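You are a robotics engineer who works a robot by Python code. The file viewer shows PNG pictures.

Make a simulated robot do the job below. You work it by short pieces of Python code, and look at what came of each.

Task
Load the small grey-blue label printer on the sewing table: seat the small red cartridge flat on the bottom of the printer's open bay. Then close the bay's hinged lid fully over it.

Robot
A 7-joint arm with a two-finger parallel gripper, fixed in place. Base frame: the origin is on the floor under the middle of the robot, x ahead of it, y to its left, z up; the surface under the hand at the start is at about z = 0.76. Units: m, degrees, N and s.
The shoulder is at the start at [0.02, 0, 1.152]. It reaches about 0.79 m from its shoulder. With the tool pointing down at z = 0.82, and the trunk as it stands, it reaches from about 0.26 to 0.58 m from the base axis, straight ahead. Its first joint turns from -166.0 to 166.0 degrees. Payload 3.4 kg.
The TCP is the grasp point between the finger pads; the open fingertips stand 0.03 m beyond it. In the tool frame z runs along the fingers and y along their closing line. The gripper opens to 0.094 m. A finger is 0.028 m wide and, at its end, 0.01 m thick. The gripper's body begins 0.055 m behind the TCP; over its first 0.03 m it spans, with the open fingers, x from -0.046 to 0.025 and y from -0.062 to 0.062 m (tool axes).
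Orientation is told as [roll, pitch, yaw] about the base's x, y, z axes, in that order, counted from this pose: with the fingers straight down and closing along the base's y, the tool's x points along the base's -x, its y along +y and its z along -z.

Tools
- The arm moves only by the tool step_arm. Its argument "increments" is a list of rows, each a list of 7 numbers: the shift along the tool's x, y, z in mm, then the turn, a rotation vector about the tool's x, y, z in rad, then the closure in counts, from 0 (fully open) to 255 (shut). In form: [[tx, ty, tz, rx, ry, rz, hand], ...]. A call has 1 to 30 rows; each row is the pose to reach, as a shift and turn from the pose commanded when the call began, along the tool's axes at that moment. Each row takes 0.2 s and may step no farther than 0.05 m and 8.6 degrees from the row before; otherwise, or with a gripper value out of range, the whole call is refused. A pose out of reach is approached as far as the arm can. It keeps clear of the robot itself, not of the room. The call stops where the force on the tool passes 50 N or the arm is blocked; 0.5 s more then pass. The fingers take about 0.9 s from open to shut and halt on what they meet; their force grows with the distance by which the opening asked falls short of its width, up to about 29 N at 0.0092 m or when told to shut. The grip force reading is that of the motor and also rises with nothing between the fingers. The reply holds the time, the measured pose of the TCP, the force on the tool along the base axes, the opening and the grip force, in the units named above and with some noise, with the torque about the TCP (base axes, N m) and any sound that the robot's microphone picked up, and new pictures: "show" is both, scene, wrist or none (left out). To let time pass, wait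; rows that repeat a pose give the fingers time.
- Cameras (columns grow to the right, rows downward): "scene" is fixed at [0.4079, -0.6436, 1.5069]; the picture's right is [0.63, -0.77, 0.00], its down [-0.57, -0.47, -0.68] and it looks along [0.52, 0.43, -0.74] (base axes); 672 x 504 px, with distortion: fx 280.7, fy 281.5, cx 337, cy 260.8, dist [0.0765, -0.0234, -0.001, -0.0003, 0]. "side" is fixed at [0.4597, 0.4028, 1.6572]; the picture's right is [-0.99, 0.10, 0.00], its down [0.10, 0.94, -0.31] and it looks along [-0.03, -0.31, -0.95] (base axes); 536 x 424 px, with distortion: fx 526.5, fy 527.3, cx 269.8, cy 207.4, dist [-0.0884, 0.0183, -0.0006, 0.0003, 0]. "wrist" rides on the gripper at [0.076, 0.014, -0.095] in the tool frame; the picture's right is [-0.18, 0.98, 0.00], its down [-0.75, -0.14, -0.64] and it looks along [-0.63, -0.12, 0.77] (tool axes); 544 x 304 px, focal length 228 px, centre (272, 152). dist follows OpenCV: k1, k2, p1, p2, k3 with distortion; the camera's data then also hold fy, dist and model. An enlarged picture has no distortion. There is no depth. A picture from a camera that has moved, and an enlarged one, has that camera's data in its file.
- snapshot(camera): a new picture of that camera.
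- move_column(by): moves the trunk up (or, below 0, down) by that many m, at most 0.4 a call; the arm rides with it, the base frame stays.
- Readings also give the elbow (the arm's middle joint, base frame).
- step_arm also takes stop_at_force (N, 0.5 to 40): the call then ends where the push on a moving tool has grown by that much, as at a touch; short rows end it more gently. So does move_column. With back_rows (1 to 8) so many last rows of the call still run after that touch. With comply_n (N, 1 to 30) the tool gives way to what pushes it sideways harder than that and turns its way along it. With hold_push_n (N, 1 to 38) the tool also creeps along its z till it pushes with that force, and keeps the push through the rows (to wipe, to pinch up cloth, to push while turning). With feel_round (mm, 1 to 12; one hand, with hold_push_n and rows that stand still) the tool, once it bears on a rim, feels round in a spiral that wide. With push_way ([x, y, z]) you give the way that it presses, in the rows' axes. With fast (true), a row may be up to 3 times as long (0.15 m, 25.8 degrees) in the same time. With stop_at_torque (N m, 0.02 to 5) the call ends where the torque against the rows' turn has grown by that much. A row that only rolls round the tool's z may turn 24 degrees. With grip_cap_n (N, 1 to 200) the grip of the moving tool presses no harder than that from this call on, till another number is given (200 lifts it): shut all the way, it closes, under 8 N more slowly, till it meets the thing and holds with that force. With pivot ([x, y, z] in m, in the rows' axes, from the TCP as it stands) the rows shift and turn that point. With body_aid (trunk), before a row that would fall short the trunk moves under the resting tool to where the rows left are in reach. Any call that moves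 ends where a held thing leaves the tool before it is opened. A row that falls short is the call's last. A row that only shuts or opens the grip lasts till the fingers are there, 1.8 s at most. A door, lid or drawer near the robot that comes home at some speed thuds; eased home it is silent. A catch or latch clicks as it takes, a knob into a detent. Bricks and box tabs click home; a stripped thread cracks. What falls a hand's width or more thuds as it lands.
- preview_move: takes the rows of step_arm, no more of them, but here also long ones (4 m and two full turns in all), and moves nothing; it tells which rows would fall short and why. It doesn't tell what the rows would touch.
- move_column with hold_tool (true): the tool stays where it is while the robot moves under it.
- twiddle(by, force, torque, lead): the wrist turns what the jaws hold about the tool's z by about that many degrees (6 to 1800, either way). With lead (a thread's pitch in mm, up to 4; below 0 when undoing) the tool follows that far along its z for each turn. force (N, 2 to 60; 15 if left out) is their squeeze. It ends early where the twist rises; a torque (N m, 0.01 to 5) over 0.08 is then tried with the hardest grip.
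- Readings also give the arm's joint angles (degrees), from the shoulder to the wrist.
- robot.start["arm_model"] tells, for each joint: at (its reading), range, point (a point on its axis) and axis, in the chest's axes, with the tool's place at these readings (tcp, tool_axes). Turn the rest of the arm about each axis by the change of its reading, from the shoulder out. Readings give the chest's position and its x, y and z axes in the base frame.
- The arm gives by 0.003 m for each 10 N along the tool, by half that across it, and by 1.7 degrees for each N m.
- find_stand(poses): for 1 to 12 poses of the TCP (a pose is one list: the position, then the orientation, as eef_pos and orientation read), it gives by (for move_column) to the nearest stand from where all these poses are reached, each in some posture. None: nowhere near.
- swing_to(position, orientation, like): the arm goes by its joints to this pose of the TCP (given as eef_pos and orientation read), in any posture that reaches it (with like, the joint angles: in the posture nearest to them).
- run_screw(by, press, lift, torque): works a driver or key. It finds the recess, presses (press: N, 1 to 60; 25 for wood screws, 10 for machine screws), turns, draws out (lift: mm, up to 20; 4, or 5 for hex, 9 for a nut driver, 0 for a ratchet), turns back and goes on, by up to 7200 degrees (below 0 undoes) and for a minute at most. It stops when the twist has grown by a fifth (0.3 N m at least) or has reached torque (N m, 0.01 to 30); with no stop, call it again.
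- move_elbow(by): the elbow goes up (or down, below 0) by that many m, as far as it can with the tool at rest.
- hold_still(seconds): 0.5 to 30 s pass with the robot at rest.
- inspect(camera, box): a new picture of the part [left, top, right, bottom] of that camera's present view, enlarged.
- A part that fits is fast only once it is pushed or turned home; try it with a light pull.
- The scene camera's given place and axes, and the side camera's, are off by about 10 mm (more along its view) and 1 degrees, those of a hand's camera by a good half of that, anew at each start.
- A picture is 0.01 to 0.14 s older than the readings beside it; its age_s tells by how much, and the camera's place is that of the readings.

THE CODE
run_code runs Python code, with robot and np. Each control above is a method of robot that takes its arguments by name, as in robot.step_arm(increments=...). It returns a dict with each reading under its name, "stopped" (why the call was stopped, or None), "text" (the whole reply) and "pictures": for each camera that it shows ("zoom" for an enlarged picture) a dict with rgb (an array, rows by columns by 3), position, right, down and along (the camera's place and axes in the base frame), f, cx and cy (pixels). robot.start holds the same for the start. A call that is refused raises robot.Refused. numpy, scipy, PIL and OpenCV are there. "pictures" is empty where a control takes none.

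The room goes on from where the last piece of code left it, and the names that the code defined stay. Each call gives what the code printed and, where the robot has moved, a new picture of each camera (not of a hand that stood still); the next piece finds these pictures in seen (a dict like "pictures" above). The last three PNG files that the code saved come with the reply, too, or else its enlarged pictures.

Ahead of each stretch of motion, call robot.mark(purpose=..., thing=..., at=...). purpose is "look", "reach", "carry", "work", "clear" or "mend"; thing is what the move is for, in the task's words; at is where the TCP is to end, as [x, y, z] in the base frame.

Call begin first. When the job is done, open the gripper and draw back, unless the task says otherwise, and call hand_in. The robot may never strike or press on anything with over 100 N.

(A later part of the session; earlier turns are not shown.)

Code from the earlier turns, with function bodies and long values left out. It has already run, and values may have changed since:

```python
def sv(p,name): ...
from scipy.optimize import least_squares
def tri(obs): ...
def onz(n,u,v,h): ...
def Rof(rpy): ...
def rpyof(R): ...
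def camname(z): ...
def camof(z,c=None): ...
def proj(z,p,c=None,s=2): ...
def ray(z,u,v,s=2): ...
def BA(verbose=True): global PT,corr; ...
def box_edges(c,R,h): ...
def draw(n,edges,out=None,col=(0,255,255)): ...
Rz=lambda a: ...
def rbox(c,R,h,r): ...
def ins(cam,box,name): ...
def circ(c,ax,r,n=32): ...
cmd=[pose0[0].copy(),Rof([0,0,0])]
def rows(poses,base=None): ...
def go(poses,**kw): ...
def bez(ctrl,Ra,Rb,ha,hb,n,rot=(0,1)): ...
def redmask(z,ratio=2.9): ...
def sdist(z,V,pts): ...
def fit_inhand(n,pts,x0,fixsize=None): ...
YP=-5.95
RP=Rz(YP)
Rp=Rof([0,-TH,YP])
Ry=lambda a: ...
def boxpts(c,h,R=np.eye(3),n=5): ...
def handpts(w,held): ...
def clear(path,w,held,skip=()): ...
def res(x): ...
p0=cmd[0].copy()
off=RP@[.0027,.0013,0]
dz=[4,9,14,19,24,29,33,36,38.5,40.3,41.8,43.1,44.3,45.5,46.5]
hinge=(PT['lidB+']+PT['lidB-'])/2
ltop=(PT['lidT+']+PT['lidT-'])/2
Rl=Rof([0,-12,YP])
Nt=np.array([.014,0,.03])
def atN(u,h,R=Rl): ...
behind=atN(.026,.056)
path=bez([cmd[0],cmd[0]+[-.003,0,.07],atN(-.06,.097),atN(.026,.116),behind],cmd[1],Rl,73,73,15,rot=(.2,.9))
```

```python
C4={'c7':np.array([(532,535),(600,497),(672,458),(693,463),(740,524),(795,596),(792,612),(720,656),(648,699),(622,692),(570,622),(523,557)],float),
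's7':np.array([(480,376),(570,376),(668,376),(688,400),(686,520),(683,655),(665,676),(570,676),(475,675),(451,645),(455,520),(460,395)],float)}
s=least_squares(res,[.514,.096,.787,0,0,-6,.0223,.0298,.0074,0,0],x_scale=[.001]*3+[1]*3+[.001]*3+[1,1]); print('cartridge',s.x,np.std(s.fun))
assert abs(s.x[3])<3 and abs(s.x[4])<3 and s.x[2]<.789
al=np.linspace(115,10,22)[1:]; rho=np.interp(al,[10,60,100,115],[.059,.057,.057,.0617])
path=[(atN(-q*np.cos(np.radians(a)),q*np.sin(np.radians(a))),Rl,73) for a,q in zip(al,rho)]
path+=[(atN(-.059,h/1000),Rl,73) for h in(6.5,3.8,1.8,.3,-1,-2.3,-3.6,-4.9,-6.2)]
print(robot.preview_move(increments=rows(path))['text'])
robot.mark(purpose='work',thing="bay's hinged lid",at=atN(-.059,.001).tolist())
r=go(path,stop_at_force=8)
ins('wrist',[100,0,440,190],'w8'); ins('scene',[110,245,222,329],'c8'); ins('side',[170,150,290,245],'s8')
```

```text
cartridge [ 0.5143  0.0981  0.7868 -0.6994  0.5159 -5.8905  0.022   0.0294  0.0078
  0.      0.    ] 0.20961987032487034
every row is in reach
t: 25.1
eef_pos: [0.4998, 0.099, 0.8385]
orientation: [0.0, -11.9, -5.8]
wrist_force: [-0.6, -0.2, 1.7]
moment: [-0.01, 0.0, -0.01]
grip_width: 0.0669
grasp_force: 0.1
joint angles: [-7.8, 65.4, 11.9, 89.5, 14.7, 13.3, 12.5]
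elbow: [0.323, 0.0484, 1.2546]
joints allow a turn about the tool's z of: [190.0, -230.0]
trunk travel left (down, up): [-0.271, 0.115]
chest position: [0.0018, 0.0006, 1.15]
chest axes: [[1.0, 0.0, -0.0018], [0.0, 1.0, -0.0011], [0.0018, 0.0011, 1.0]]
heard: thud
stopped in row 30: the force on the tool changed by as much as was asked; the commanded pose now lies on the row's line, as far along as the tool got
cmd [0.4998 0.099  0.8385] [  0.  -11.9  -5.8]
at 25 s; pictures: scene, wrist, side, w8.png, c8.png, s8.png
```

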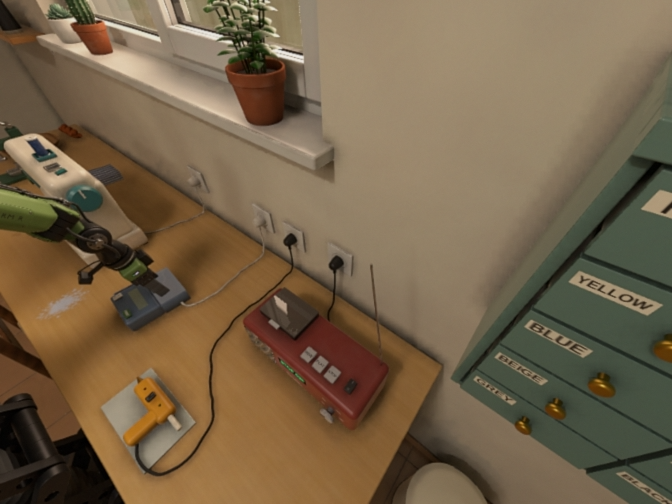

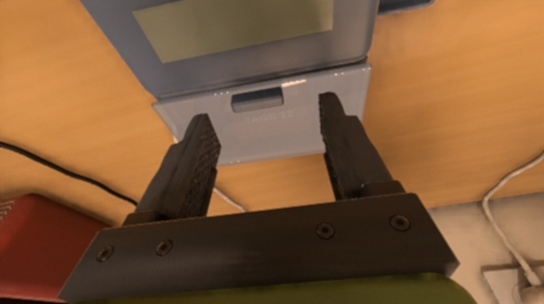

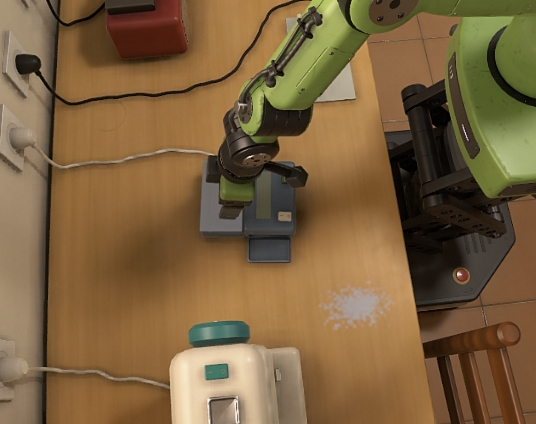

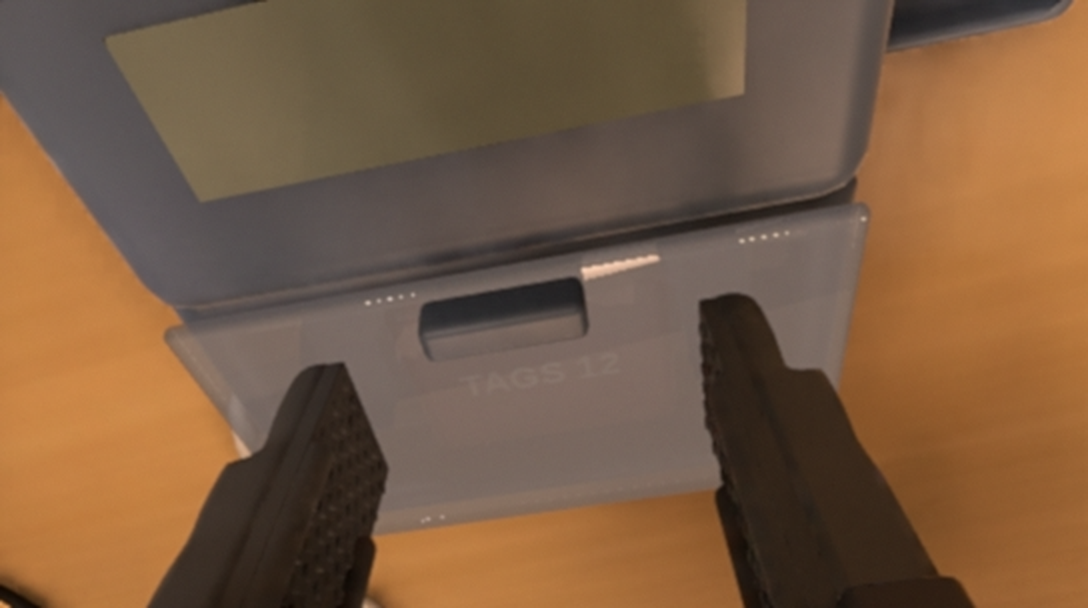

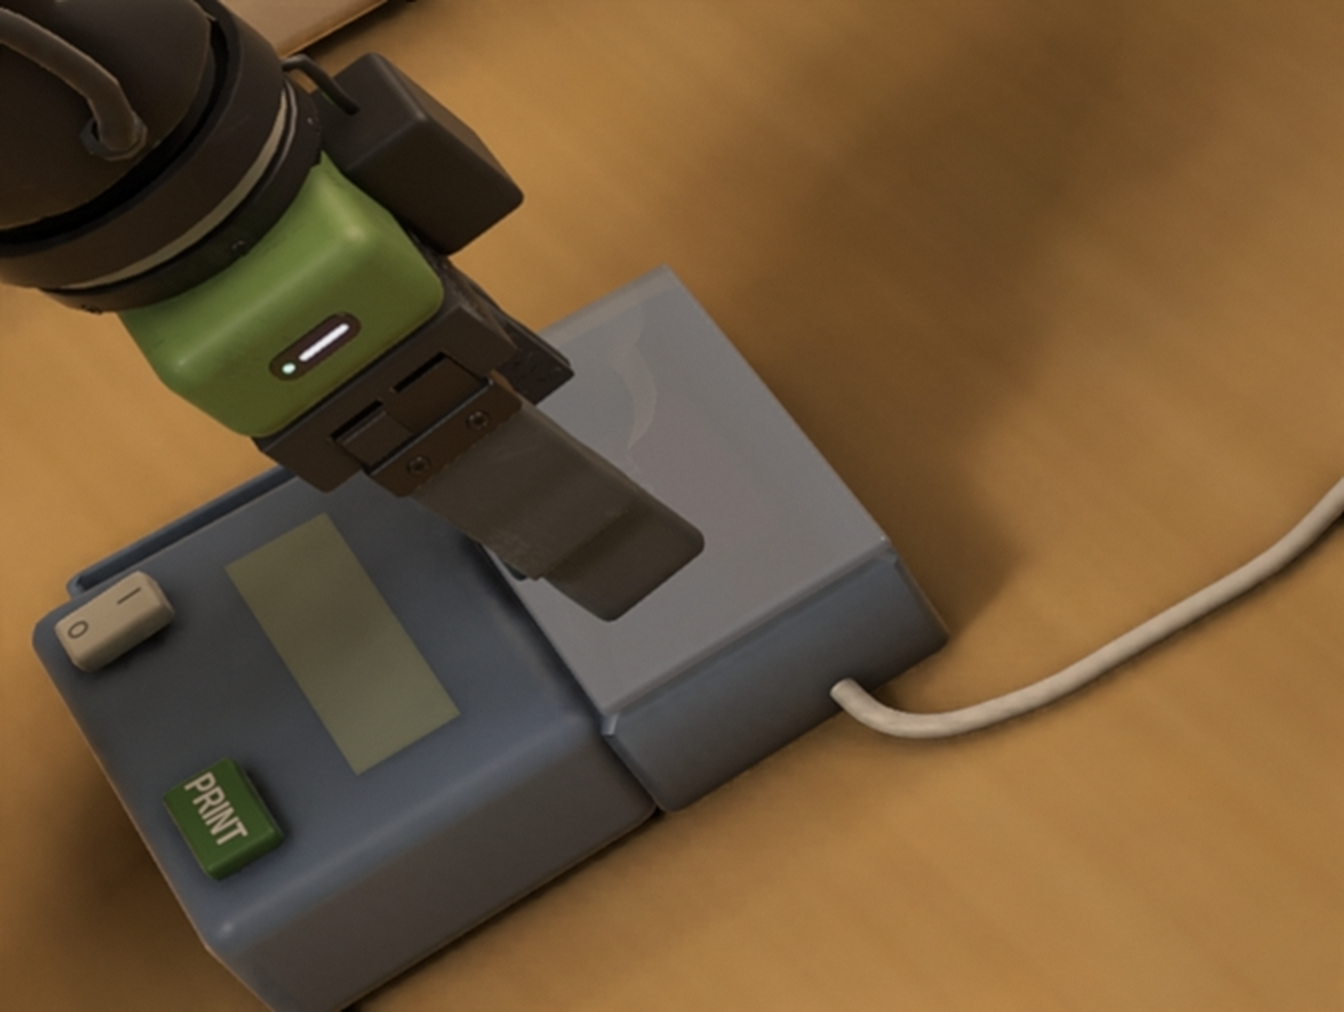

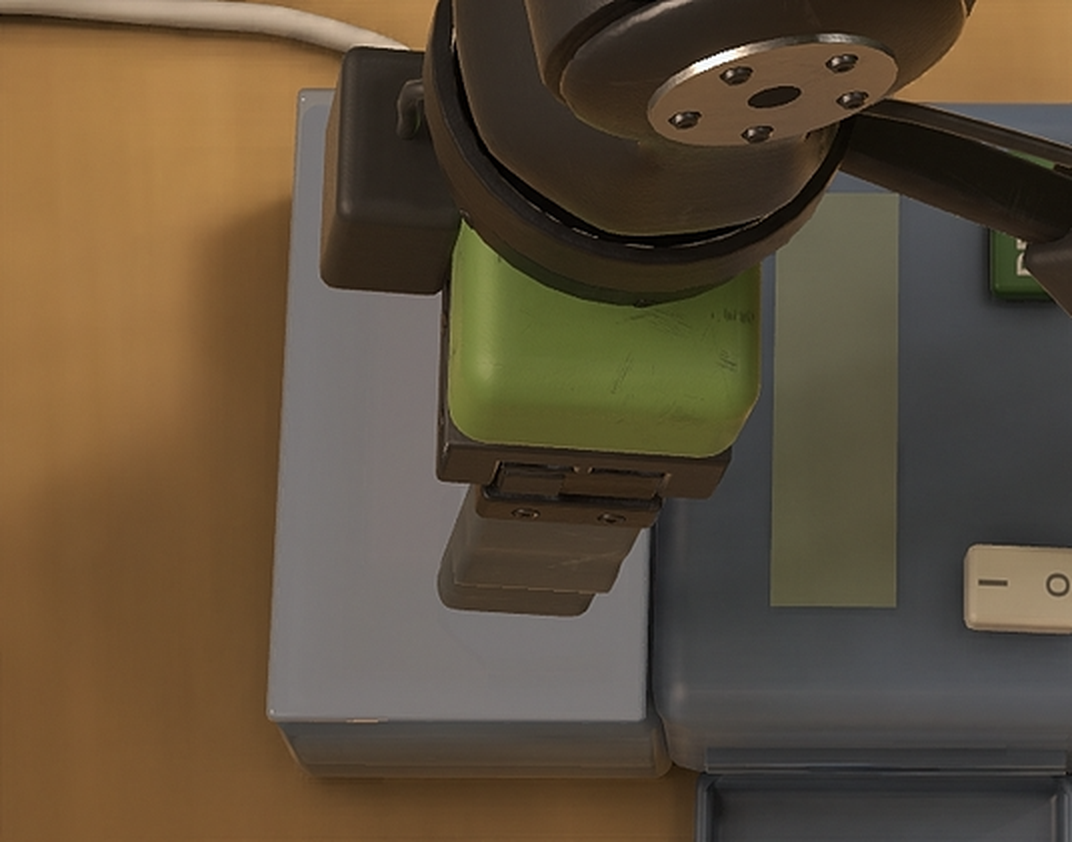

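```python
L=[tri(o) for o in([('s8',646,718),('w8',866,213)],[('s8',270,718),('c8',664,266)],[('c8',603,711),('w8',167,335)],[('s8',301,91),('c8',889,543)])]
for l in L: print(l)
zs=[l[0][2] for l in L]; ang=np.degrees(((zs[0]+zs[2])-(zs[1]+zs[3]))/2/.071); print('lid angle',ang)
if abs(ang)<2:
    Rb=Rof([0,-6,-3]); end=cmd[0]+[-.05,-.05,.13]
    path=bez([cmd[0],cmd[0]+[0,0,.07],end],cmd[1],Rb,73,0,9,rot=(.1,.8))
    robot.mark(purpose='clear',thing="bay's hinged lid",at=end.tolist())
    r=go(path)
    ins('scene',[100,250,212,334],'c9'); ins('side',[160,138,300,248],'s9'); ins('wrist',[200,0,500,170],'w9')
```

```text
(array([0.4864, 0.1633, 0.8043]), [np.float64(0.4), np.float64(0.4)])
(array([0.5571, 0.1565, 0.8042]), [np.float64(0.2), np.float64(0.2)])
(array([0.4738, 0.0376, 0.8029]), [np.float64(0.0), np.float64(0.0)])
(array([0.5438, 0.0281, 0.8038]), [np.float64(0.0), np.float64(0.0)])
lid angle -0.3180034227556464
t: 27.5
eef_pos: [0.4501, 0.0471, 0.9676]
orientation: [0.0, -6.0, -3.3]
wrist_force: [-0.3, 0.6, 0.4]
moment: [0.0, -0.02, 0.01]
grip_width: 0.094
grasp_force: 0.0
joint angles: [0.2, 42.1, 12.1, 105.1, 10.4, 27.0, 6.5]
elbow: [0.2601, 0.002, 1.3674]
joints allow a turn about the tool's z of: [170.0, -190.0]
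trunk travel left (down, up): [-0.271, 0.115]
chest position: [0.0017, 0.0004, 1.15]
chest axes: [[1.0, 0.0, -0.0017], [0.0, 1.0, -0.0009], [0.0017, 0.0009, 1.0]]
cmd [0.4498 0.049  0.9685] [-0. -6. -3.]
at 27 s; pictures: scene, wrist, side, c9.png, s9.png, w9.png
```

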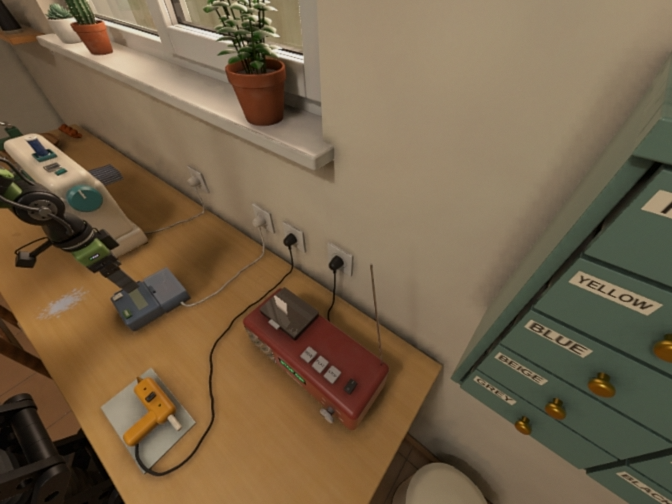

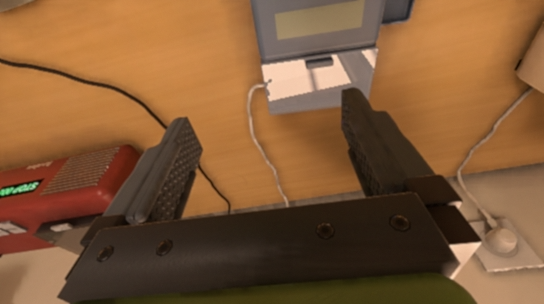

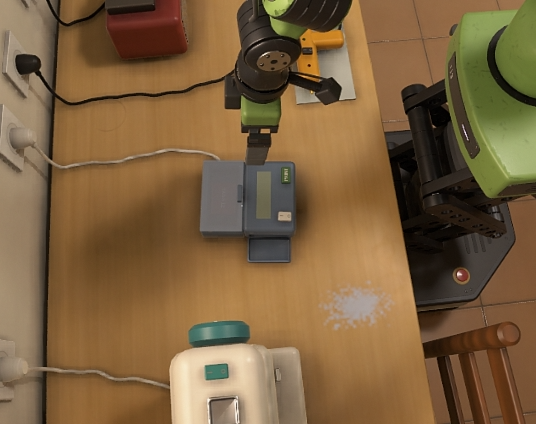

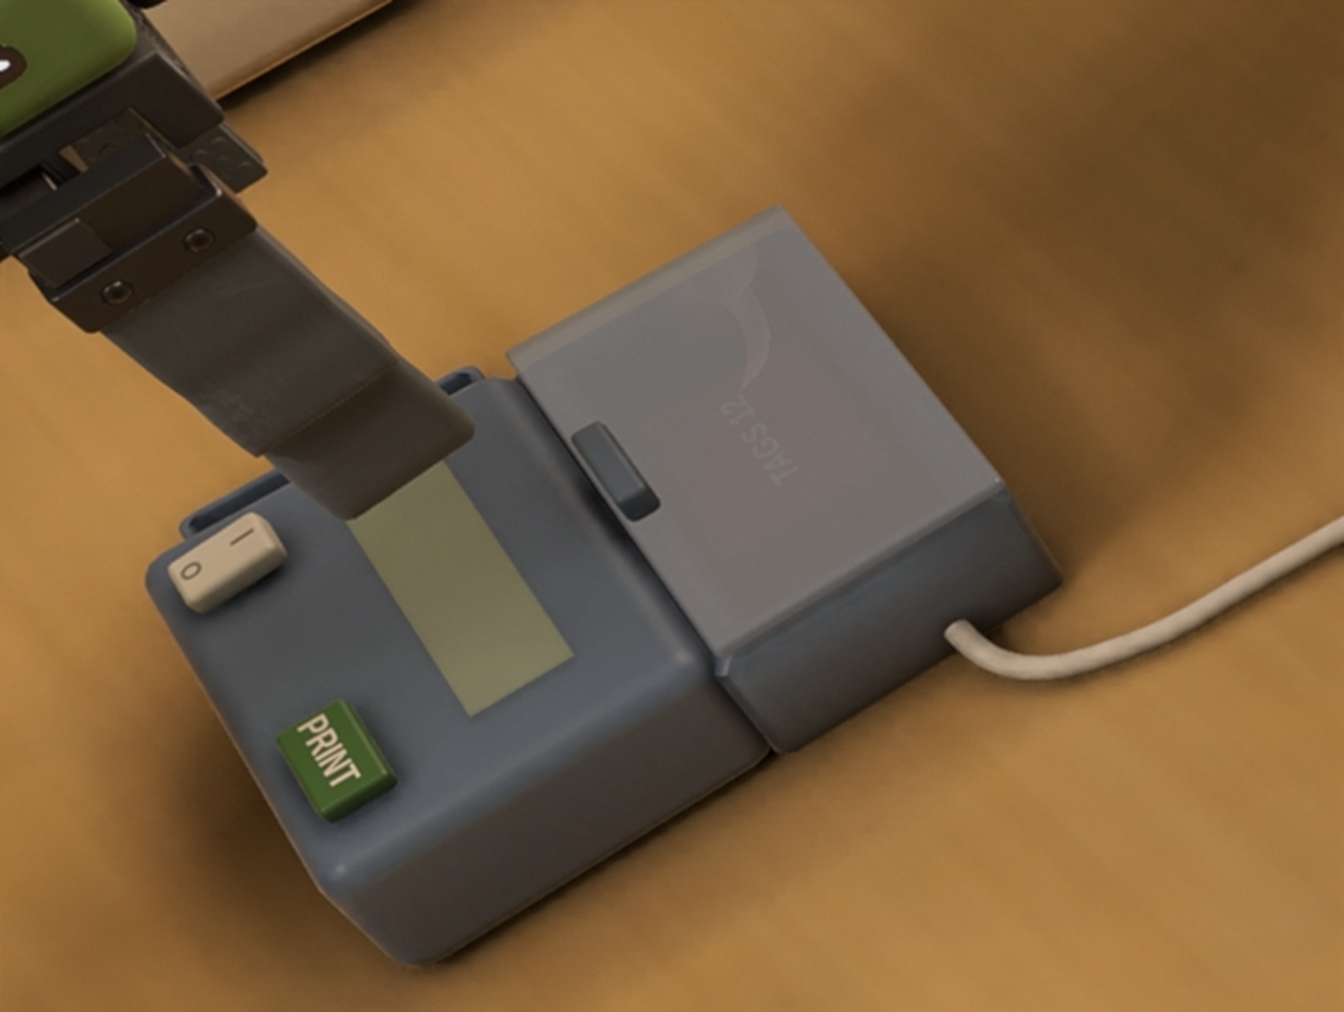

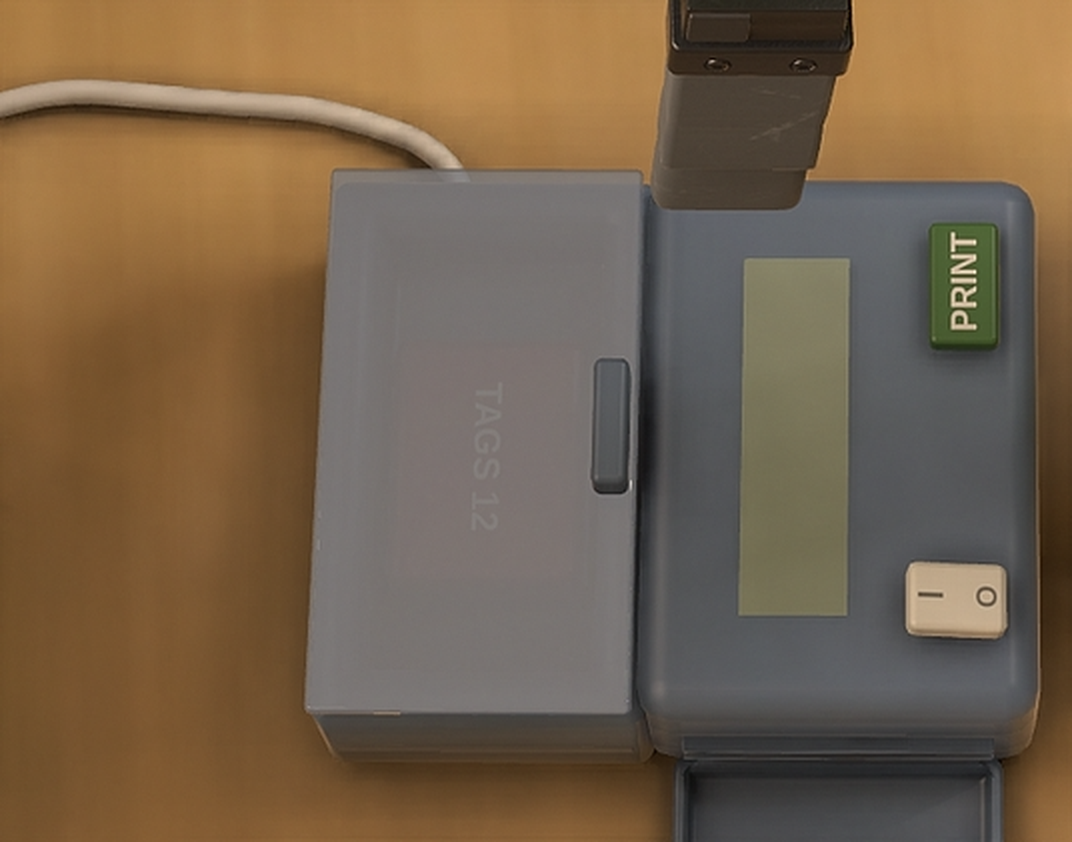

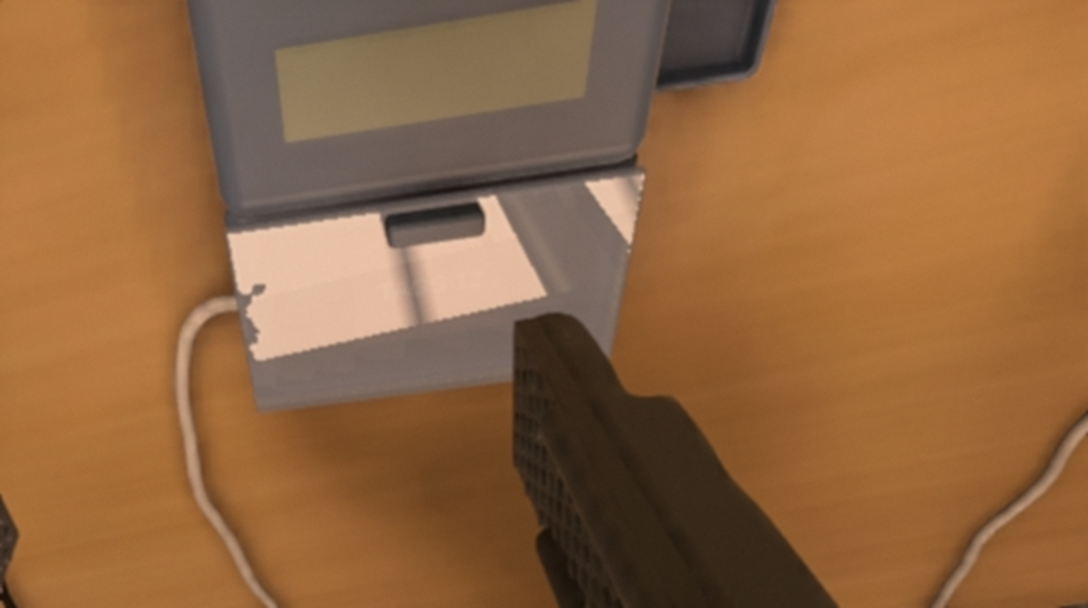

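Request:
hand_in()

```text
Handed in.
```

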